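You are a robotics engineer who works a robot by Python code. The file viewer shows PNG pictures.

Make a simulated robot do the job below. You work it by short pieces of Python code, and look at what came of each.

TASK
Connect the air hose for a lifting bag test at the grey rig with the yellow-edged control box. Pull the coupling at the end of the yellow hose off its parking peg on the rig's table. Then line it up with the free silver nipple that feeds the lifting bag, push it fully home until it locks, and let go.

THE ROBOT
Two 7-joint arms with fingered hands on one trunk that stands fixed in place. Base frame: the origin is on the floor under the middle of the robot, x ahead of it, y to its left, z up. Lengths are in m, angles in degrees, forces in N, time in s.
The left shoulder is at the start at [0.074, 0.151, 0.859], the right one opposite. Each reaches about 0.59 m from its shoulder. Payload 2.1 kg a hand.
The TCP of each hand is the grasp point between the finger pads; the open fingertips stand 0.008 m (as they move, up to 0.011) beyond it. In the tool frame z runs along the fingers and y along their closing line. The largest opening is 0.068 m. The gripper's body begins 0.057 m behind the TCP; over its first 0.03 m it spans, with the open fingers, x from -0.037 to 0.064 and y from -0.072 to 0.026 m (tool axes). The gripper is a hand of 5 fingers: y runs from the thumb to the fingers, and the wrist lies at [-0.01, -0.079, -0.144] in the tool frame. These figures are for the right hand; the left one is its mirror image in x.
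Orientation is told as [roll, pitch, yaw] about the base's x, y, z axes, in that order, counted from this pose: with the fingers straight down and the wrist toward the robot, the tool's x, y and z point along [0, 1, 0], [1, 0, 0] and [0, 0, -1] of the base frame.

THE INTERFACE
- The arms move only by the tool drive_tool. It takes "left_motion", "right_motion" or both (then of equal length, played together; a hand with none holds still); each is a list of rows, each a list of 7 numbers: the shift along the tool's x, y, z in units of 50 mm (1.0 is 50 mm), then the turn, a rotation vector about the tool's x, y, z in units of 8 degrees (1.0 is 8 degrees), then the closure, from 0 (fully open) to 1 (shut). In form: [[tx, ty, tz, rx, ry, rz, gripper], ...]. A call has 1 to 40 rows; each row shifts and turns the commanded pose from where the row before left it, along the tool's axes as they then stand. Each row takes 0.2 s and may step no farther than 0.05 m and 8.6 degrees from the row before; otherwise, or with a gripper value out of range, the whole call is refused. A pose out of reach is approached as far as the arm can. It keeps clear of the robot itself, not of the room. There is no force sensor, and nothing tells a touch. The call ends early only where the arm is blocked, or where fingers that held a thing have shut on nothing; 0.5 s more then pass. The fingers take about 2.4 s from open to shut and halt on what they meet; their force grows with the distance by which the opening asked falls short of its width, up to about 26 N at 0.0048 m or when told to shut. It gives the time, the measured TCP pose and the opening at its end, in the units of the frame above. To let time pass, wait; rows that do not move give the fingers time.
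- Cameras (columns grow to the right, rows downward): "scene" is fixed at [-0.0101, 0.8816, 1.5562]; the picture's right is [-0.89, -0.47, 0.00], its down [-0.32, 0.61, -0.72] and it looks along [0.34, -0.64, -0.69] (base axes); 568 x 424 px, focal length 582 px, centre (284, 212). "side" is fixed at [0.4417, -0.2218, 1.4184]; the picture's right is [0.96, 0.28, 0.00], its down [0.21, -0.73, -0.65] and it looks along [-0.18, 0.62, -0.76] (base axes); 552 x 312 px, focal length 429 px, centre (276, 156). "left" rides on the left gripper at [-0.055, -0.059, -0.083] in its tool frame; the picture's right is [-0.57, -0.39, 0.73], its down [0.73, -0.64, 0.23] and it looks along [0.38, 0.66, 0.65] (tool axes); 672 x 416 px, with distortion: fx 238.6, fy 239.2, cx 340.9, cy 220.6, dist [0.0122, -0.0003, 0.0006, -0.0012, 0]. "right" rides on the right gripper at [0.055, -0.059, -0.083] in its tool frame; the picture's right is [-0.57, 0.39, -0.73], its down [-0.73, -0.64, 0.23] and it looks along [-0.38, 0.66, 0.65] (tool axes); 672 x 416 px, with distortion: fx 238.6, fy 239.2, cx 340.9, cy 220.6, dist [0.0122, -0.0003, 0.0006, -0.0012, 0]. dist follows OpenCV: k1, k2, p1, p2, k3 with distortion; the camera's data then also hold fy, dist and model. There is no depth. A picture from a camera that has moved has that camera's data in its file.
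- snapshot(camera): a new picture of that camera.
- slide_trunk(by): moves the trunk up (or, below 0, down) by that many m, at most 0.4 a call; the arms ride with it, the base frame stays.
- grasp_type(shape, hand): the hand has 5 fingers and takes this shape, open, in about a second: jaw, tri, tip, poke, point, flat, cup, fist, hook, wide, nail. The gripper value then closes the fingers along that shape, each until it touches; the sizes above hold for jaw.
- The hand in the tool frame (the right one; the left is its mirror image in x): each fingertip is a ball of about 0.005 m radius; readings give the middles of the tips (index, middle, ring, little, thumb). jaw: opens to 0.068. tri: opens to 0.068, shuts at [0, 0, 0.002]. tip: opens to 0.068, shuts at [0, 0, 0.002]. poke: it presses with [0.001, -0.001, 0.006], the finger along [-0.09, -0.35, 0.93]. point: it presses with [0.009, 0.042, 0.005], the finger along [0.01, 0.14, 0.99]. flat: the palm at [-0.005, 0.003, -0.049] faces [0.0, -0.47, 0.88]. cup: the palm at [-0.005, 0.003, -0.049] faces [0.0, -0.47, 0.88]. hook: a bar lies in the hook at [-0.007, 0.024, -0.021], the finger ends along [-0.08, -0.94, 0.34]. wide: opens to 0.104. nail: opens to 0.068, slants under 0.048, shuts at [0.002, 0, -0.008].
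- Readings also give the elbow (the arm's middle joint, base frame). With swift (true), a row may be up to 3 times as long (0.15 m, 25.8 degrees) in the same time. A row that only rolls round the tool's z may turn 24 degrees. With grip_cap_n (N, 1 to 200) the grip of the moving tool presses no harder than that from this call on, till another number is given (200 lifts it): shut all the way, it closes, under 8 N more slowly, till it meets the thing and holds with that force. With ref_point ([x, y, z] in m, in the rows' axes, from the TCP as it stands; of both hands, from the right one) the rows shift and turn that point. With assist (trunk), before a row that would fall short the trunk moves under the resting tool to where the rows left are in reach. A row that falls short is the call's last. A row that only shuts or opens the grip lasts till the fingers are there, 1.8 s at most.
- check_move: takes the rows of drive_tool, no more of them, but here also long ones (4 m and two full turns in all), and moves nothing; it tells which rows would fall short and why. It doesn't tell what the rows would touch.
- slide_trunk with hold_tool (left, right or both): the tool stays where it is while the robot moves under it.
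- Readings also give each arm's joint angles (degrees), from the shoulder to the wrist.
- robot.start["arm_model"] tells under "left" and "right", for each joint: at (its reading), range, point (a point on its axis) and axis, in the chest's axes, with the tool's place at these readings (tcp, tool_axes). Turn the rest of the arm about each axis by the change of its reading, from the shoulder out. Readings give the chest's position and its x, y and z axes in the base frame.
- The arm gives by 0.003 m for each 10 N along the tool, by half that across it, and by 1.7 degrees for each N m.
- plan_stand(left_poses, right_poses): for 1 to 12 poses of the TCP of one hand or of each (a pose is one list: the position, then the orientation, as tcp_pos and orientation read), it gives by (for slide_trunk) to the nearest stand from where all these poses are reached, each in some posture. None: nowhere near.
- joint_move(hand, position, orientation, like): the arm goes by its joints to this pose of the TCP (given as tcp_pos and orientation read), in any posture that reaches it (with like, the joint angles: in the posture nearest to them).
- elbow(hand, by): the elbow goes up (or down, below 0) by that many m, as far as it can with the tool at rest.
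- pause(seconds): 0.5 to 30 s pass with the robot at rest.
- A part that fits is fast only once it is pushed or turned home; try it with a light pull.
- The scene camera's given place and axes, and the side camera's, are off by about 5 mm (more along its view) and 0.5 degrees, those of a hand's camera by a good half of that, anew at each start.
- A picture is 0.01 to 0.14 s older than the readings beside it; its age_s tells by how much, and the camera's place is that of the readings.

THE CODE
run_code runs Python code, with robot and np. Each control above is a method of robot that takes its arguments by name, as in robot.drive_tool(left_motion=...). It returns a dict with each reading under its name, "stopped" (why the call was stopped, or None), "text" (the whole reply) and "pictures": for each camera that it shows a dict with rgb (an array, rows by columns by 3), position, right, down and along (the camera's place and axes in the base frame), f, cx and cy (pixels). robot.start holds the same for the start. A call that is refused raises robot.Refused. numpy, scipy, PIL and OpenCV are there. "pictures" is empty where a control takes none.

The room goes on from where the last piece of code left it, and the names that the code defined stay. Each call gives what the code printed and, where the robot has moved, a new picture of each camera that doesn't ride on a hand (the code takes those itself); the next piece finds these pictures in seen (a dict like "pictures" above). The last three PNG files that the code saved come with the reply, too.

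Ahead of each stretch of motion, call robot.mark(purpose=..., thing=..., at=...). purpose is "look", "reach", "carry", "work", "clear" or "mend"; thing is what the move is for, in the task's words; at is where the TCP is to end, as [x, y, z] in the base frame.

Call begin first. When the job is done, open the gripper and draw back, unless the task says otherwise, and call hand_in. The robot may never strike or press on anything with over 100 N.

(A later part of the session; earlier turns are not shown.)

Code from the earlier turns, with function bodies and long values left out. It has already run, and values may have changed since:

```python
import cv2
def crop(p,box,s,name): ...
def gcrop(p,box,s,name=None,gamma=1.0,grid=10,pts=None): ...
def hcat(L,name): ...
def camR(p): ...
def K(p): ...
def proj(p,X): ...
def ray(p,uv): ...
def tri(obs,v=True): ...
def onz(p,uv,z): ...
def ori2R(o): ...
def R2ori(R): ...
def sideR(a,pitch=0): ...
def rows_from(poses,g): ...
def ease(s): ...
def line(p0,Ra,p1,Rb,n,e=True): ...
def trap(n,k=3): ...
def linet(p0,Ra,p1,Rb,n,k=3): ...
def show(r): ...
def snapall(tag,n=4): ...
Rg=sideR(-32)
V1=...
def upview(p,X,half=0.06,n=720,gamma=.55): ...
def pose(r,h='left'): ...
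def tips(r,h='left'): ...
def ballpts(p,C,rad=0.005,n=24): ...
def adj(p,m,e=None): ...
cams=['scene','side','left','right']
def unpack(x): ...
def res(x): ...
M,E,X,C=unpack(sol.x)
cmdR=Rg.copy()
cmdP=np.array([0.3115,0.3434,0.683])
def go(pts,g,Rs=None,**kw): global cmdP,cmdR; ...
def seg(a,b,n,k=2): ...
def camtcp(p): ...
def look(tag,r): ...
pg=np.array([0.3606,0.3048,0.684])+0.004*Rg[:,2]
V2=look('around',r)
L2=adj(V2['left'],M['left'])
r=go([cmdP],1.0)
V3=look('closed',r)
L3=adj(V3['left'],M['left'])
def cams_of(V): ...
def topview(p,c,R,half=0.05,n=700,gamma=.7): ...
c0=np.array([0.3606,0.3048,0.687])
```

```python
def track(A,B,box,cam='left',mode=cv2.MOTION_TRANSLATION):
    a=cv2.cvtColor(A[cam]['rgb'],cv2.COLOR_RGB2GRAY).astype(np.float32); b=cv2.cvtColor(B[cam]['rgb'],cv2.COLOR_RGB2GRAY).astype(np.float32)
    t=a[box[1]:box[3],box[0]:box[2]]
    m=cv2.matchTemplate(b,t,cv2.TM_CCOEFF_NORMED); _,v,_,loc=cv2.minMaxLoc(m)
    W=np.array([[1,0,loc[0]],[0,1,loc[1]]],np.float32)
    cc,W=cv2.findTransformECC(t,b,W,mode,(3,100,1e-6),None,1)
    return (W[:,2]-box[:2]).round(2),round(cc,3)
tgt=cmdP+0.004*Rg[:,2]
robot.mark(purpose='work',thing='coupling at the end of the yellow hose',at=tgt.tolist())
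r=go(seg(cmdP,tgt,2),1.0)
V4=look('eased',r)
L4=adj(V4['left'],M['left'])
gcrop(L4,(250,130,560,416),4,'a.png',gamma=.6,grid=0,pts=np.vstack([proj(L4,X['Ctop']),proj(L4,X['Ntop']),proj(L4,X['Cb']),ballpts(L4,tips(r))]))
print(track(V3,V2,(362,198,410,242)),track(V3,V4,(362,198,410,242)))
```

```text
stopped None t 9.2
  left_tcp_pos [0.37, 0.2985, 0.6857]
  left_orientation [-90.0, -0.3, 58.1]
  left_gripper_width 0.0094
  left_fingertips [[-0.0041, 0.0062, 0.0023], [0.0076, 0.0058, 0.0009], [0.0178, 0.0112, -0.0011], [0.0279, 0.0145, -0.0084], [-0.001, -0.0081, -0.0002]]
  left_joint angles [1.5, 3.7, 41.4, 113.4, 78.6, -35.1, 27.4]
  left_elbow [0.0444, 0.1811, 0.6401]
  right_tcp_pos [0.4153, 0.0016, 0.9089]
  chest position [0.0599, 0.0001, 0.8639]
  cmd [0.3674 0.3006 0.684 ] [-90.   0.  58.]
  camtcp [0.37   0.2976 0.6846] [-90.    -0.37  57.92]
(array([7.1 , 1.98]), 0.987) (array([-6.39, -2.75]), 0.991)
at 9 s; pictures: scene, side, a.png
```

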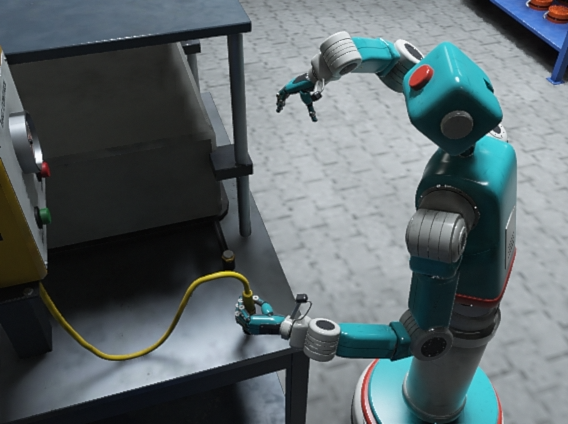

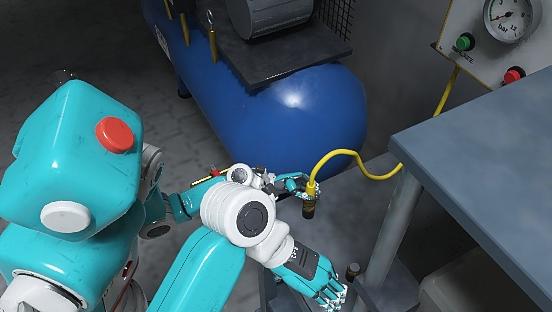

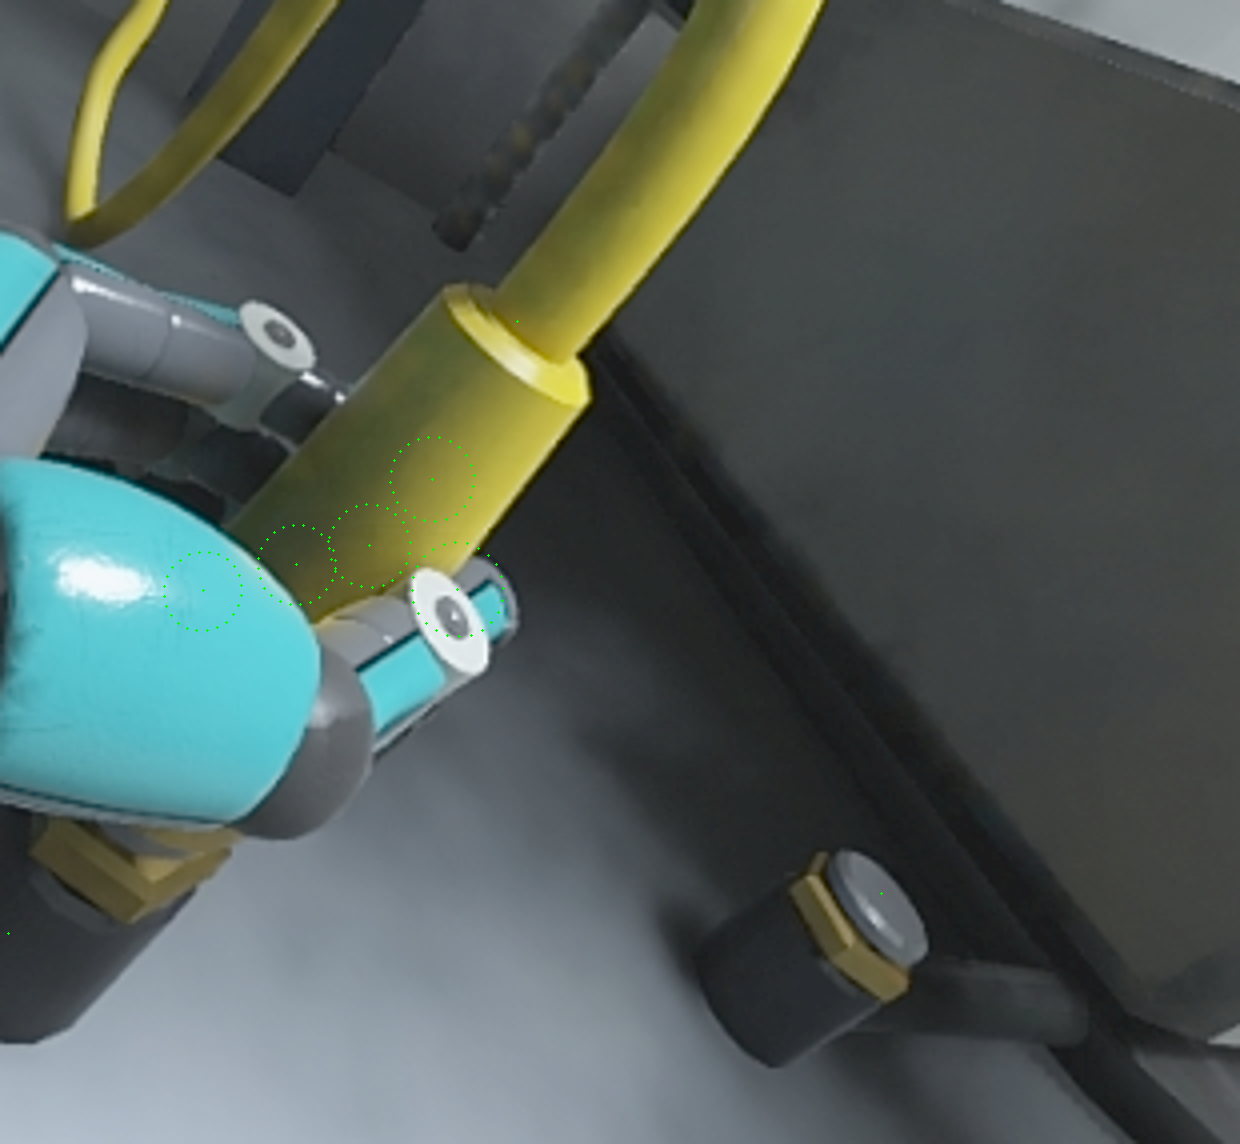

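```python
for V in (V1,V3,V4): print(V['tag'],'head',track(V2,V,(90,110,140,160),'side'),'rhand',track(V2,V,(285,240,335,290),'side'),'lhand',track(V2,V,(275,315,335,362),'scene'))
tgt=cmdP-0.009*Rg[:,2]
robot.mark(purpose='mend',thing='coupling at the end of the yellow hose',at=tgt.tolist())
r=go([cmdP]+seg(cmdP,tgt,2),0.48)
V5=look('reopened',r)
L5=adj(V5['left'],M['left'])
gcrop(L5,(250,130,560,416),4,'a.png',gamma=.6,grid=0,pts=np.vstack([proj(L5,X['Ctop']),proj(L5,X['Ntop']),proj(L5,X['Cb']),ballpts(L5,tips(r))]))
print(track(V3,V5,(362,198,410,242)))
hcat([topview(cams_of(V5)[c],np.array([0.3607,0.3047,0.685]),Rg) for c in ['scene','side']],'b.png')
```

```text
pre head (array([0.06, 0.08]), 0.994) rhand (array([0.05, 0.08]), 0.98) lhand (array([ 148.05, -247.06]), 0.626)
closed head (array([0.75, 1.12]), 0.977) rhand (array([0.15, 1.14]), 0.97) lhand (array([-0.64, -1.35]), 0.966)
eased head (array([0.51, 1.28]), 0.97) rhand (array([0.72, 1.63]), 0.944) lhand (array([-1.32, -3.25]), 0.924)
stopped None t 11.0
  left_tcp_pos [0.3599, 0.3046, 0.6839]
  left_orientation [-89.9, 0.1, 58.1]
  left_gripper_width 0.0364
  left_fingertips [[-0.0037, 0.0222, 0.0016], [0.0072, 0.0213, 0.0026], [0.0189, 0.0234, -0.0001], [0.0284, 0.024, -0.0078], [-0.0007, -0.0234, 0.0018]]
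  left_joint angles [-2.4, 6.8, 40.8, 113.6, 82.3, -32.4, 27.8]
  left_elbow [0.0312, 0.1935, 0.6467]
  right_tcp_pos [0.415, 0.0044, 0.9096]
  chest position [0.0595, 0.001, 0.8636]
  cmd [0.3598 0.3053 0.684 ] [-90.   0.  58.]
  camtcp [0.3598 0.3055 0.6837] [-8.998e+01 -8.000e-02  5.810e+01]
(array([13.02,  3.19]), 0.974)
at 11 s; pictures: scene, side, a.png, b.png
```

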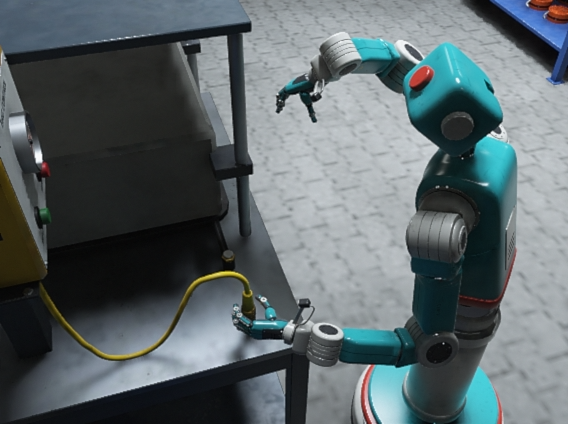

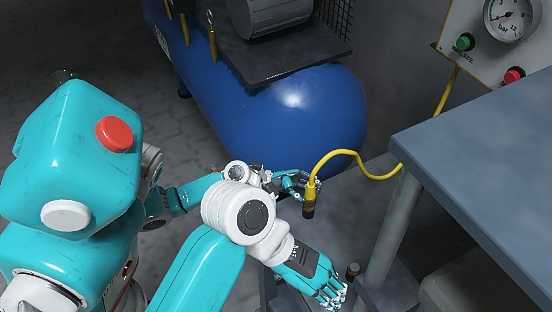

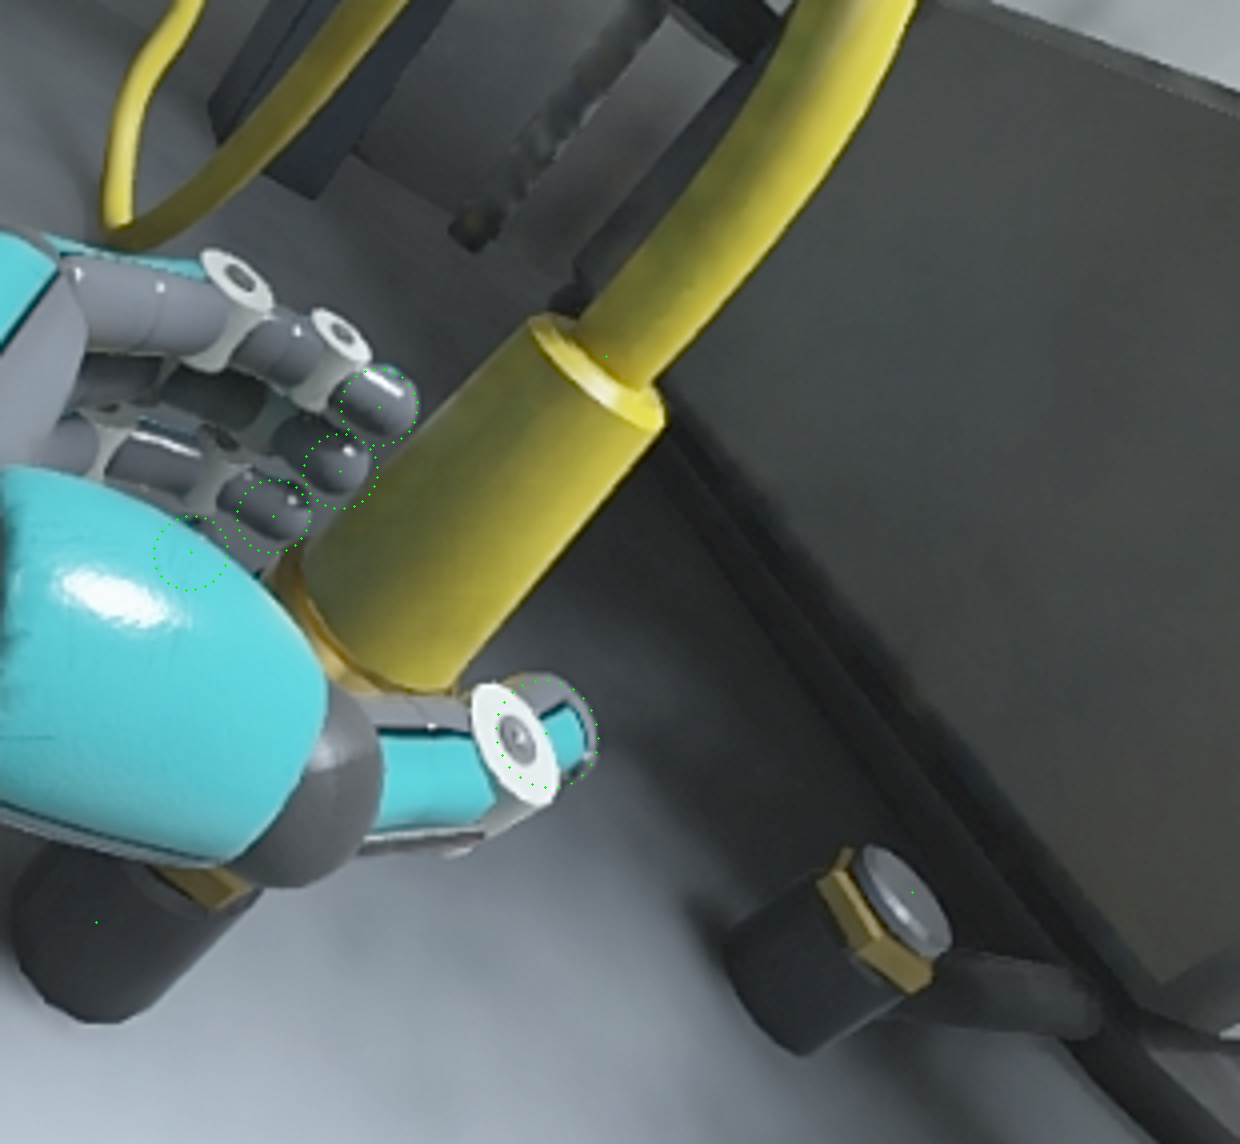

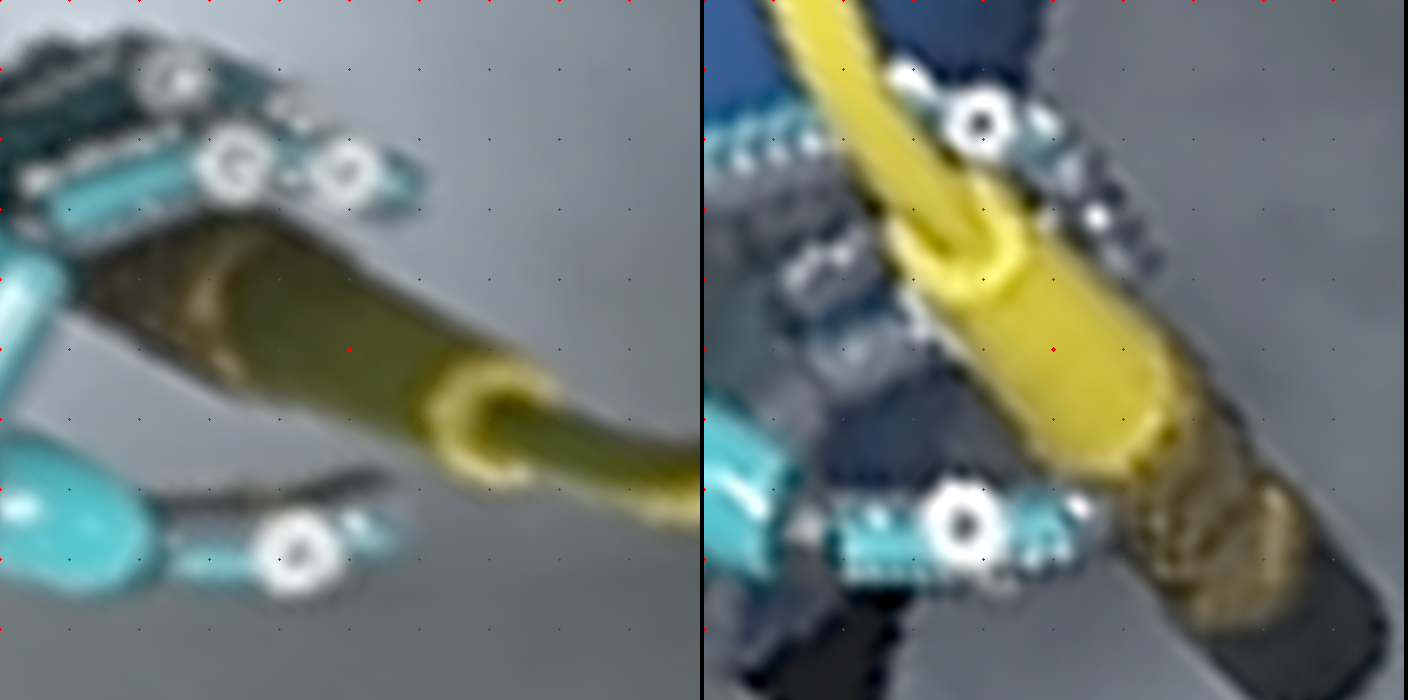

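```python
def lview(V,name='a.png',box=(250,130,560,416)):
    Lc=adj(V['left'],M['left'])
    return gcrop(Lc,box,4,name,gamma=.6,grid=0,pts=np.vstack([proj(Lc,X['Ntop']),proj(Lc,X['Cb'])]))
robot.mark(purpose='reach',thing='coupling at the end of the yellow hose',at=cmdP.tolist())
r=go([cmdP],1.0,grip_cap_n=14)
V6=look('closed14',r); lview(V6)
TB=(376,200,424,244)
print(track(V5,V6,TB))
hcat([topview(cams_of(V6)[c],np.array([0.3607,0.3047,0.685]),Rg) for c in ['scene','side']],'b.png')
```

```text
stopped None t 12.6
  left_tcp_pos [0.362, 0.3044, 0.684]
  left_orientation [-90.1, -0.2, 58.3]
  left_gripper_width 0.0148
  left_fingertips [[-0.0027, 0.0114, 0.0028], [0.007, 0.0131, 0.0021], [0.018, 0.0156, -0.0006], [0.0282, 0.0132, -0.0078], [0.0005, -0.0137, 0.0014]]
  left_joint angles [-2.2, 6.8, 40.7, 113.6, 82.3, -32.3, 27.6]
  left_elbow [0.0312, 0.1935, 0.6467]
  right_tcp_pos [0.4152, 0.0043, 0.9094]
  chest position [0.0598, 0.0008, 0.8636]
  cmd [0.3598 0.3053 0.684 ] [-90.   0.  58.]
  camtcp [0.3612 0.3046 0.6836] [-90.02  -0.23  57.98]
(array([-1.39,  0.43]), 0.993)
at 13 s; pictures: scene, side, a.png, b.png
```

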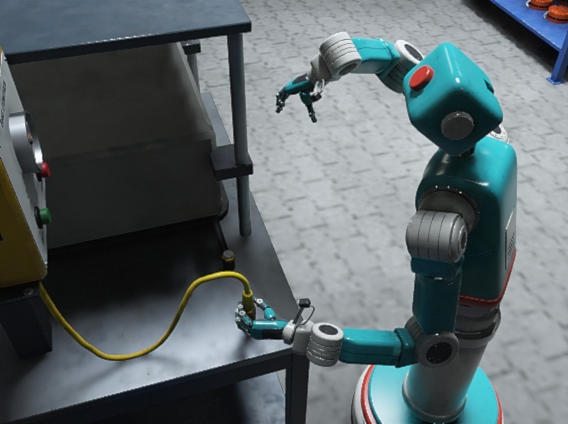

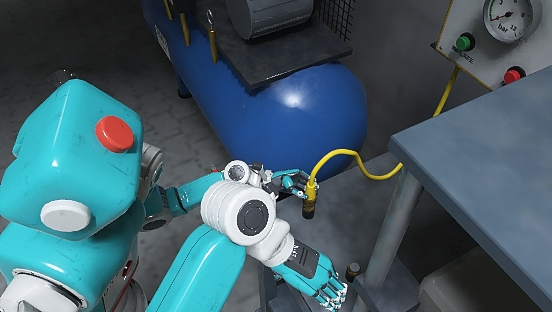

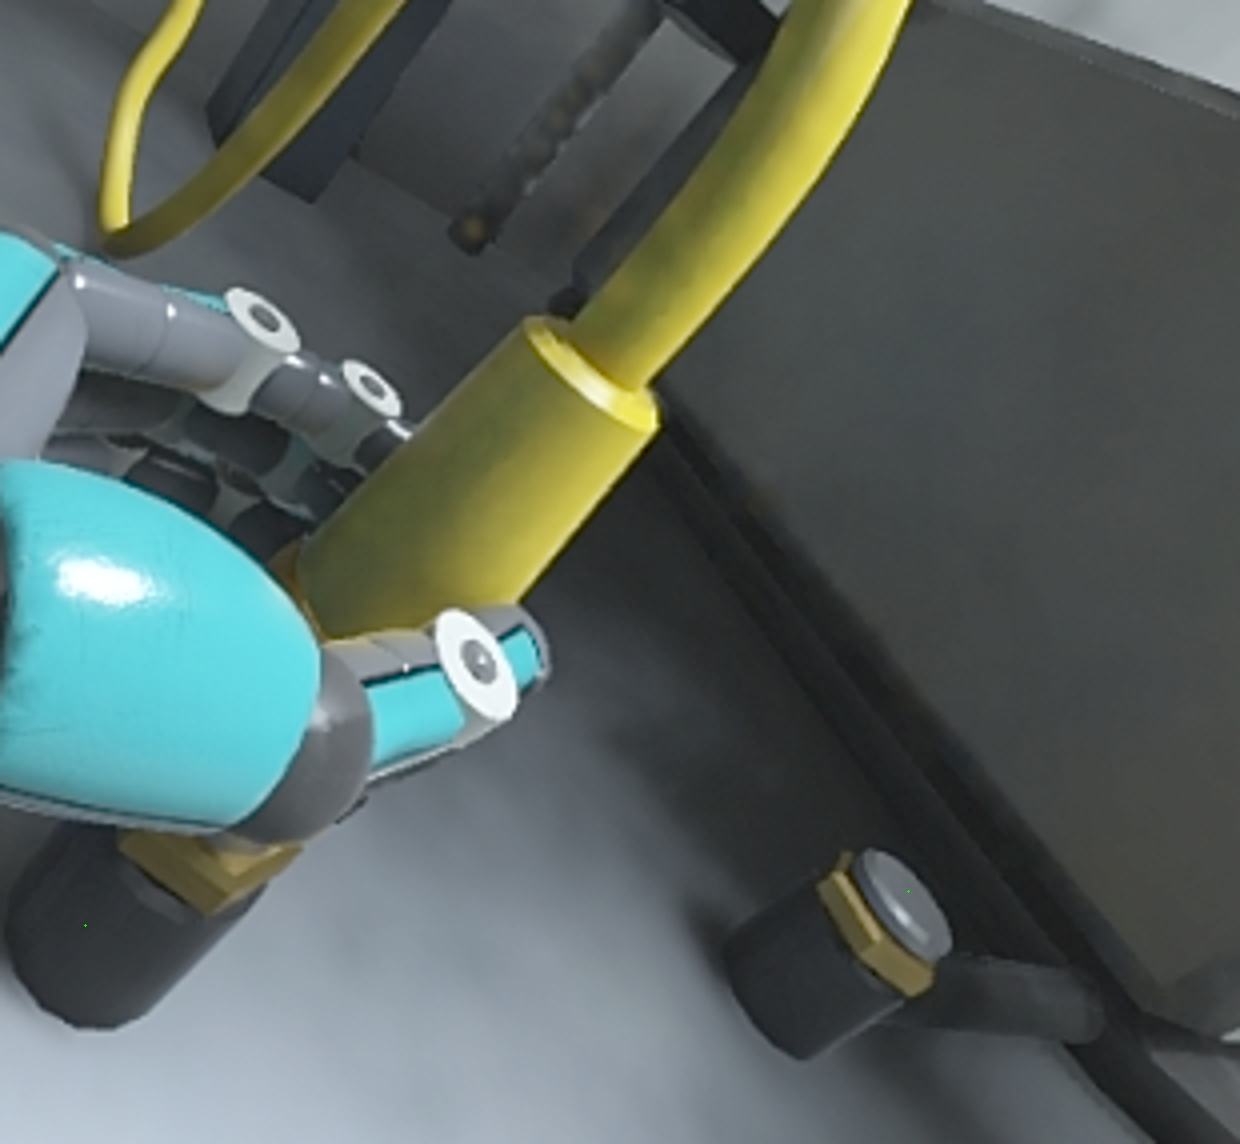

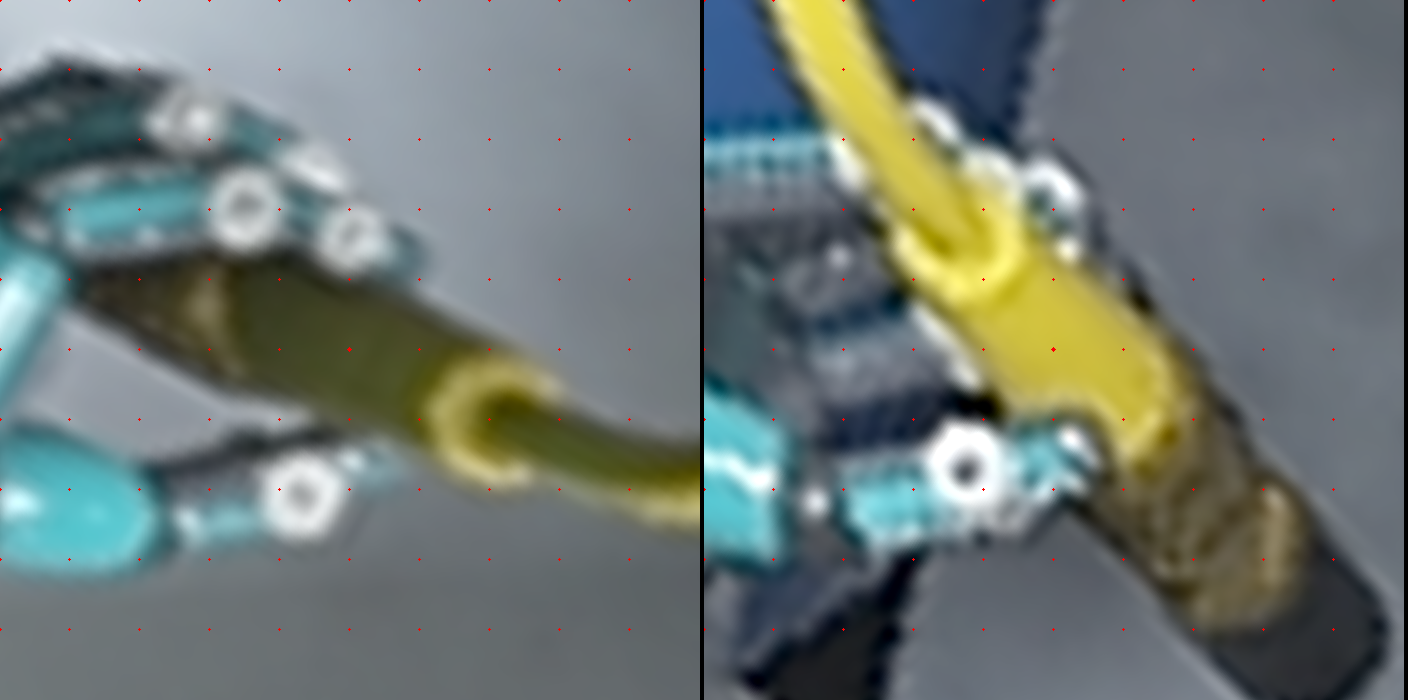

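```python
tgt=cmdP+0.001*Rg[:,2]
robot.mark(purpose='work',thing='coupling at the end of the yellow hose',at=tgt.tolist())
r=go([tgt],1.0)
V7=look('eased14',r)
print(track(V5,V7,TB), 'thumb',track(V6,V7,(355,280,390,312)),'index',track(V6,V7,(330,215,352,238)))
```

```text
stopped None t 13.1
  left_tcp_pos [0.3621, 0.3045, 0.6841]
  left_orientation [-90.1, -0.3, 58.3]
  left_gripper_width 0.0141
  left_fingertips [[-0.0034, 0.0107, 0.0028], [0.008, 0.0125, 0.003], [0.018, 0.0156, -0.0006], [0.0282, 0.0132, -0.0078], [0.0005, -0.0137, 0.0014]]
  left_joint angles [-3.2, 7.9, 39.6, 113.3, 83.3, -30.5, 27.5]
  left_elbow [0.0283, 0.1955, 0.6485]
  right_tcp_pos [0.4149, 0.0045, 0.9095]
  chest position [0.0578, -0.0002, 0.8641]
  cmd [0.3606 0.3048 0.684 ] [-90.   0.  58.]
  camtcp [0.3613 0.3047 0.6835] [-90.03  -0.32  57.98]
(array([-1.57,  0.69]), 0.993) thumb (array([-0.32, -0.54]), 0.988) index (array([ 0.25, -0.11]), 0.988)
at 13 s; pictures: scene, side
```

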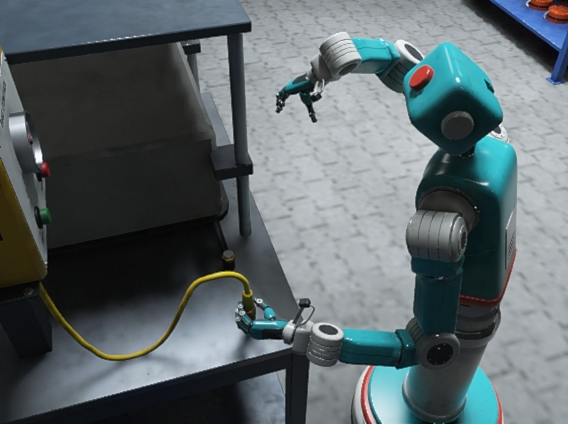

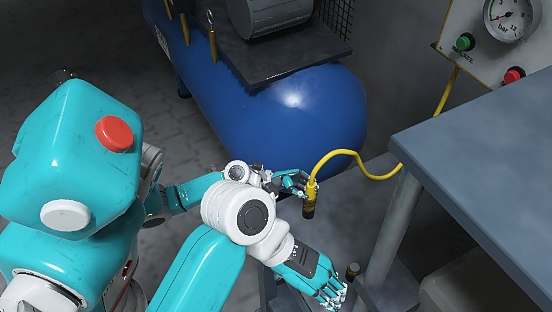

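```python
pegP=cmdP.copy()
tgt=cmdP+[0,0,0.004]
robot.mark(purpose='work',thing='coupling, pulled off its parking peg',at=(pegP+[0,0,.035]).tolist())
r=go(seg(cmdP,tgt,2),1.0)
V8=look('pull4',r); lview(V8)
print(track(V5,V8,TB), 'thumb',track(V6,V8,(355,280,390,312)),'index',track(V6,V8,(330,215,352,238)))
```

```text
stopped None t 14.0
  left_tcp_pos [0.3608, 0.3052, 0.6856]
  left_orientation [-90.0, -0.1, 58.3]
  left_gripper_width 0.014
  left_fingertips [[-0.003, 0.0105, 0.0026], [0.008, 0.0125, 0.003], [0.018, 0.0156, -0.0006], [0.0298, 0.0132, -0.0081], [0.0012, -0.0147, 0.0021]]
  left_joint angles [-5.8, 10.9, 37.4, 114.5, 83.0, -26.8, 30.6]
  left_elbow [0.0174, 0.2066, 0.6553]
  right_tcp_pos [0.4154, 0.0048, 0.9094]
  chest position [0.0601, 0.0023, 0.8636]
  cmd [0.3606 0.3048 0.688 ] [-90.   0.  58.]
  camtcp [0.3614 0.3055 0.6867] [-8.997e+01 -4.000e-02  5.811e+01]
(array([-5.44,  4.86]), 0.988) thumb (array([-2.57,  1.75]), 0.974) index (array([-0.31,  0.6 ]), 0.979)
at 14 s; pictures: scene, side, a.png
```

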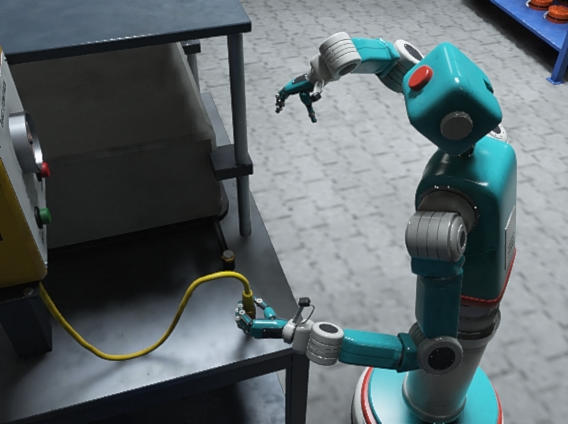

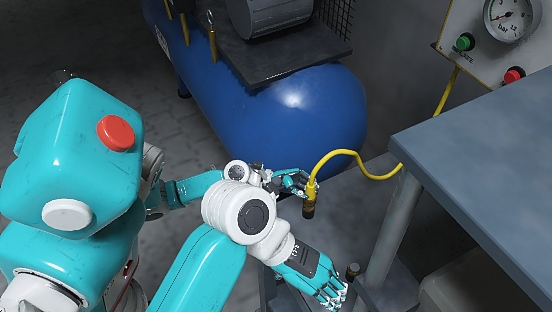

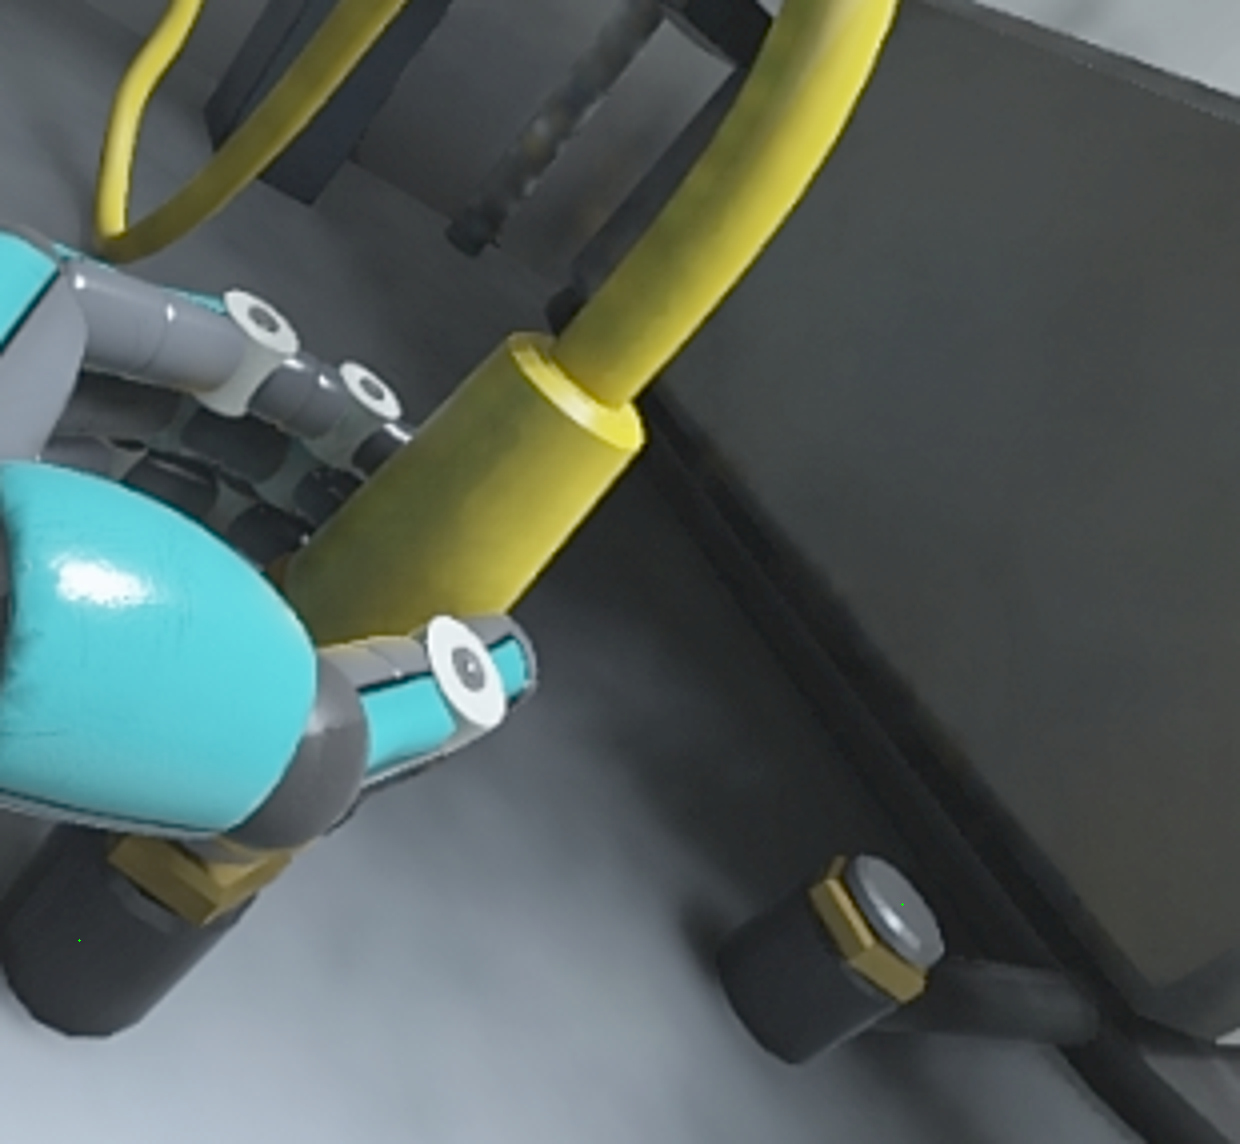

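```python
print('world', track(V5,V8,(300,160,335,188),'side'), track(V5,V8,(225,268,252,296),'scene'))
r=go([cmdP],1.0,grip_cap_n=200)
V9=look('full',r); lview(V9)
print(track(V5,V9,TB), 'thumb',track(V6,V9,(355,280,390,312)),'index',track(V6,V9,(330,215,352,238)))
print('world', track(V5,V9,(225,268,252,296),'scene'))
```

```text
world (array([-0.52,  0.64]), 0.858) (array([-0.01, -0.  ]), 0.999)
stopped None t 14.7
  left_tcp_pos [0.3611, 0.3039, 0.6867]
  left_orientation [-90.0, -0.1, 58.3]
  left_gripper_width 0.0118
  left_fingertips [[-0.0029, 0.0104, 0.0025], [0.0064, 0.0122, 0.0017], [0.018, 0.0156, -0.0006], [0.029, 0.0137, -0.008], [0.0008, -0.0126, 0.0018]]
  left_joint angles [-5.8, 10.8, 37.4, 114.6, 82.8, -26.7, 30.8]
  left_elbow [0.0174, 0.2066, 0.6553]
  right_tcp_pos [0.4154, 0.0044, 0.9095]
  chest position [0.0604, 0.0021, 0.8636]
  cmd [0.3606 0.3048 0.688 ] [-90.   0.  58.]
  camtcp [0.3619 0.3038 0.6863] [-8.997e+01 -8.000e-02  5.808e+01]
(array([-6.77,  4.35]), 0.987) thumb (array([-4.12, -1.71]), 0.934) index (array([0.12, 0.95]), 0.991)
world (array([ 0.02, -0.  ]), 0.999)
at 15 s; pictures: scene, side, a.png
```

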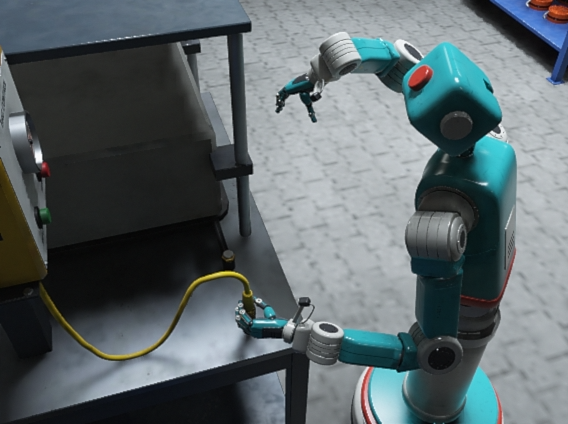

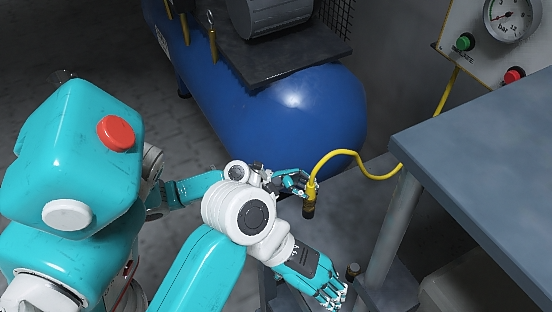

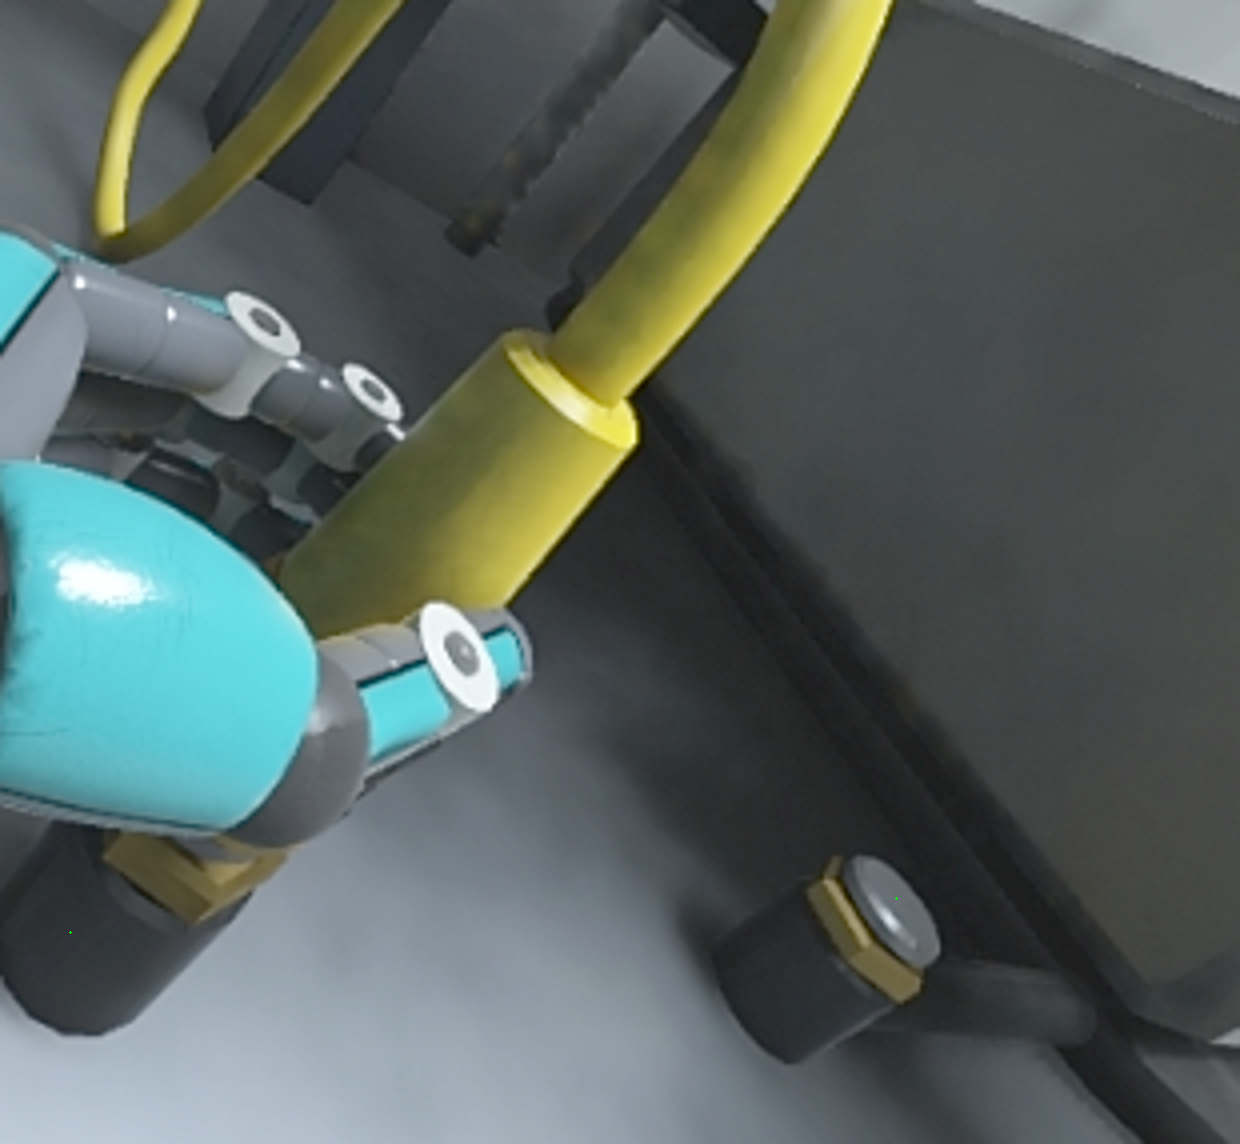

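```python
def rep(V):
    lview(V)
    try: print('inhand',track(V5,V,TB), 'thumb',track(V9,V,(350,278,386,312)),'index',track(V6,V,(330,215,352,238)))
    except Exception as e: print(e)
tgt=cmdP+[0,0,0.003]
r=go(seg(cmdP,tgt,2),1.0)
V10=look('pull7',r); rep(V10)
print('world', track(V5,V10,(225,268,252,296),'scene'))
```

```text
stopped None t 15.5
  left_tcp_pos [0.3609, 0.3055, 0.6907]
  left_orientation [-90.1, 0.1, 58.2]
  left_gripper_width 0.0116
  left_fingertips [[-0.0041, 0.0122, 0.0023], [0.0068, 0.0103, 0.0025], [0.0184, 0.0115, -0.0005], [0.0273, 0.01, -0.0091], [-0.0044, -0.0121, 0.0023]]
  left_joint angles [-6.6, 12.7, 36.8, 115.0, 82.0, -25.3, 33.4]
  left_elbow [0.0181, 0.213, 0.6564]
  right_tcp_pos [0.4152, 0.0045, 0.9092]
  chest position [0.0585, 0.0009, 0.8649]
  cmd [0.3606 0.3048 0.691 ] [-90.   0.  58.]
  camtcp [0.3612 0.3053 0.692 ] [-90.08  -0.1   57.97]
inhand (array([-13.9 , -14.97]), 0.776) thumb (array([ 4.81, -9.8 ]), 0.884) index (array([ 0.29, -0.76]), 0.817)
world (array([-5.76,  3.61]), 0.869)
at 16 s; pictures: scene, side, a.png
```

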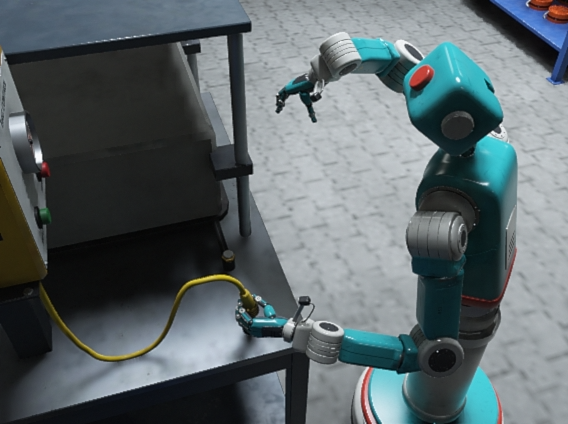

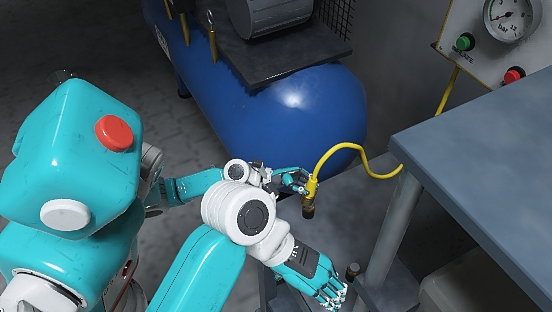

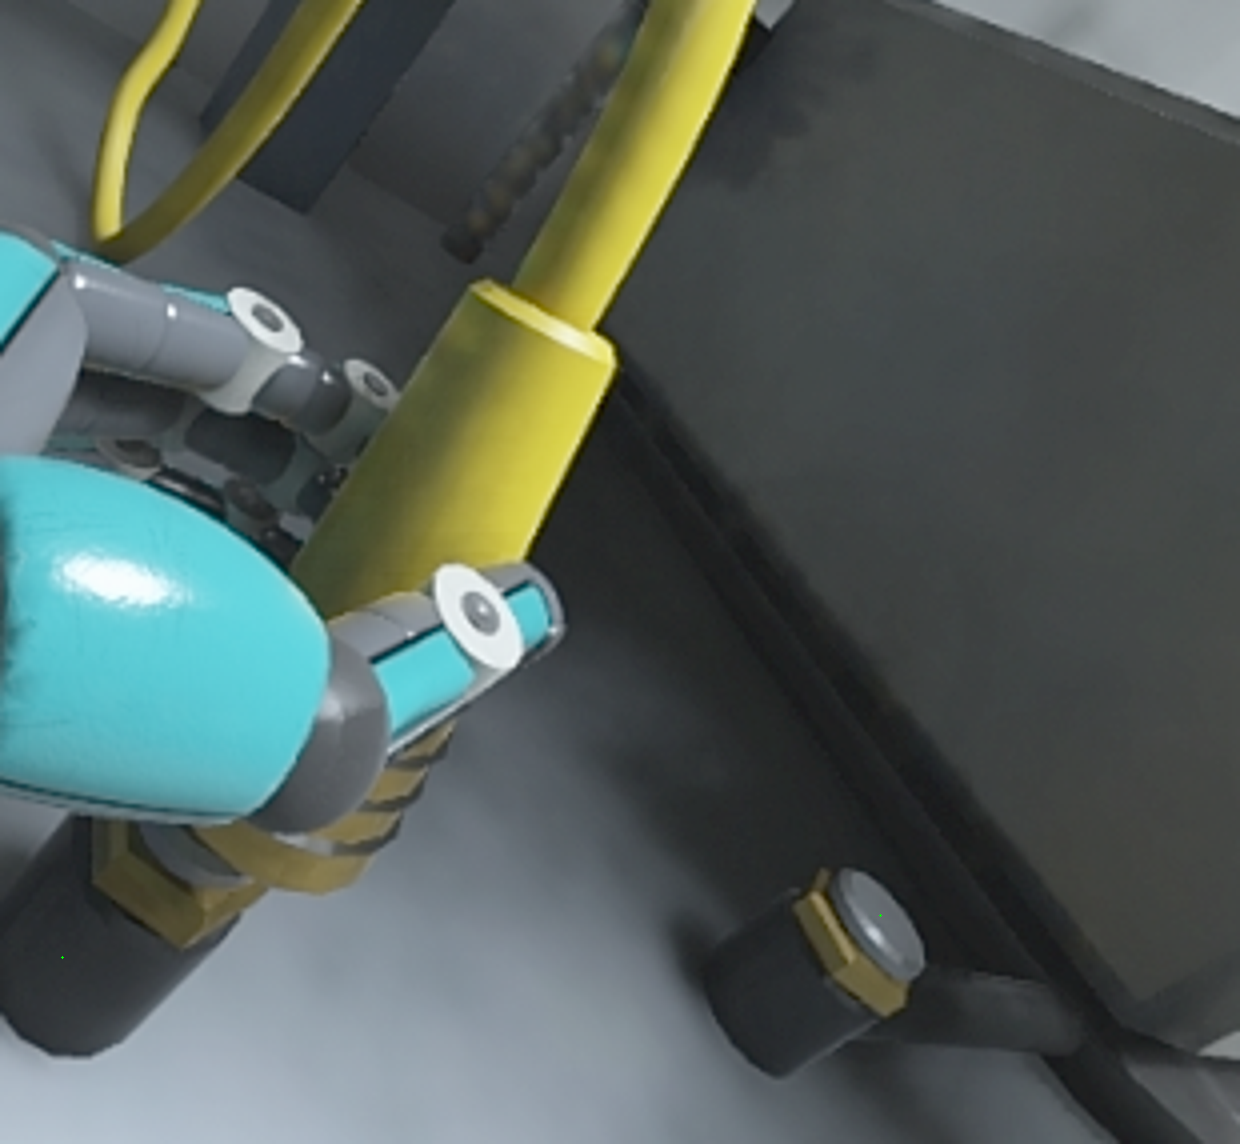

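```python
from scipy.ndimage import map_coordinates, gaussian_filter
# coupling frame: origin at the mouth, h up the axis (m)
def frame(a):
    a=a/np.linalg.norm(a); u=np.cross(a,[0,1.,0]); u/=np.linalg.norm(u); return a,u,np.cross(a,u)
def circ(o,a,h,rad,n=60):
    a,u,v=frame(a); t=np.linspace(0,2*np.pi,n,endpoint=False)
    return o+h*a+rad*(np.outer(np.cos(t),u)+np.outer(np.sin(t),v))
C5=cams_of(V5); C10=cams_of(V10); C2=cams_of(V2)
hcat([upview(C['L1'],np.r_[X['Ctop'][:2],.675],.045,900),upview(C5['left'],np.r_[X['Ctop'][:2],.675],.045,900)],'a.png')
gcrop(C10['left'],(280,180,420,380),7,'b.png',gamma=.6)
hcat([gcrop(V10['scene'],(220,270,280,330),12,gamma=.6),gcrop(V10['side'],(285,165,335,225),12,gamma=.6)],'c.png')
```

```text
at 16 s; pictures: a.png, b.png, c.png
```

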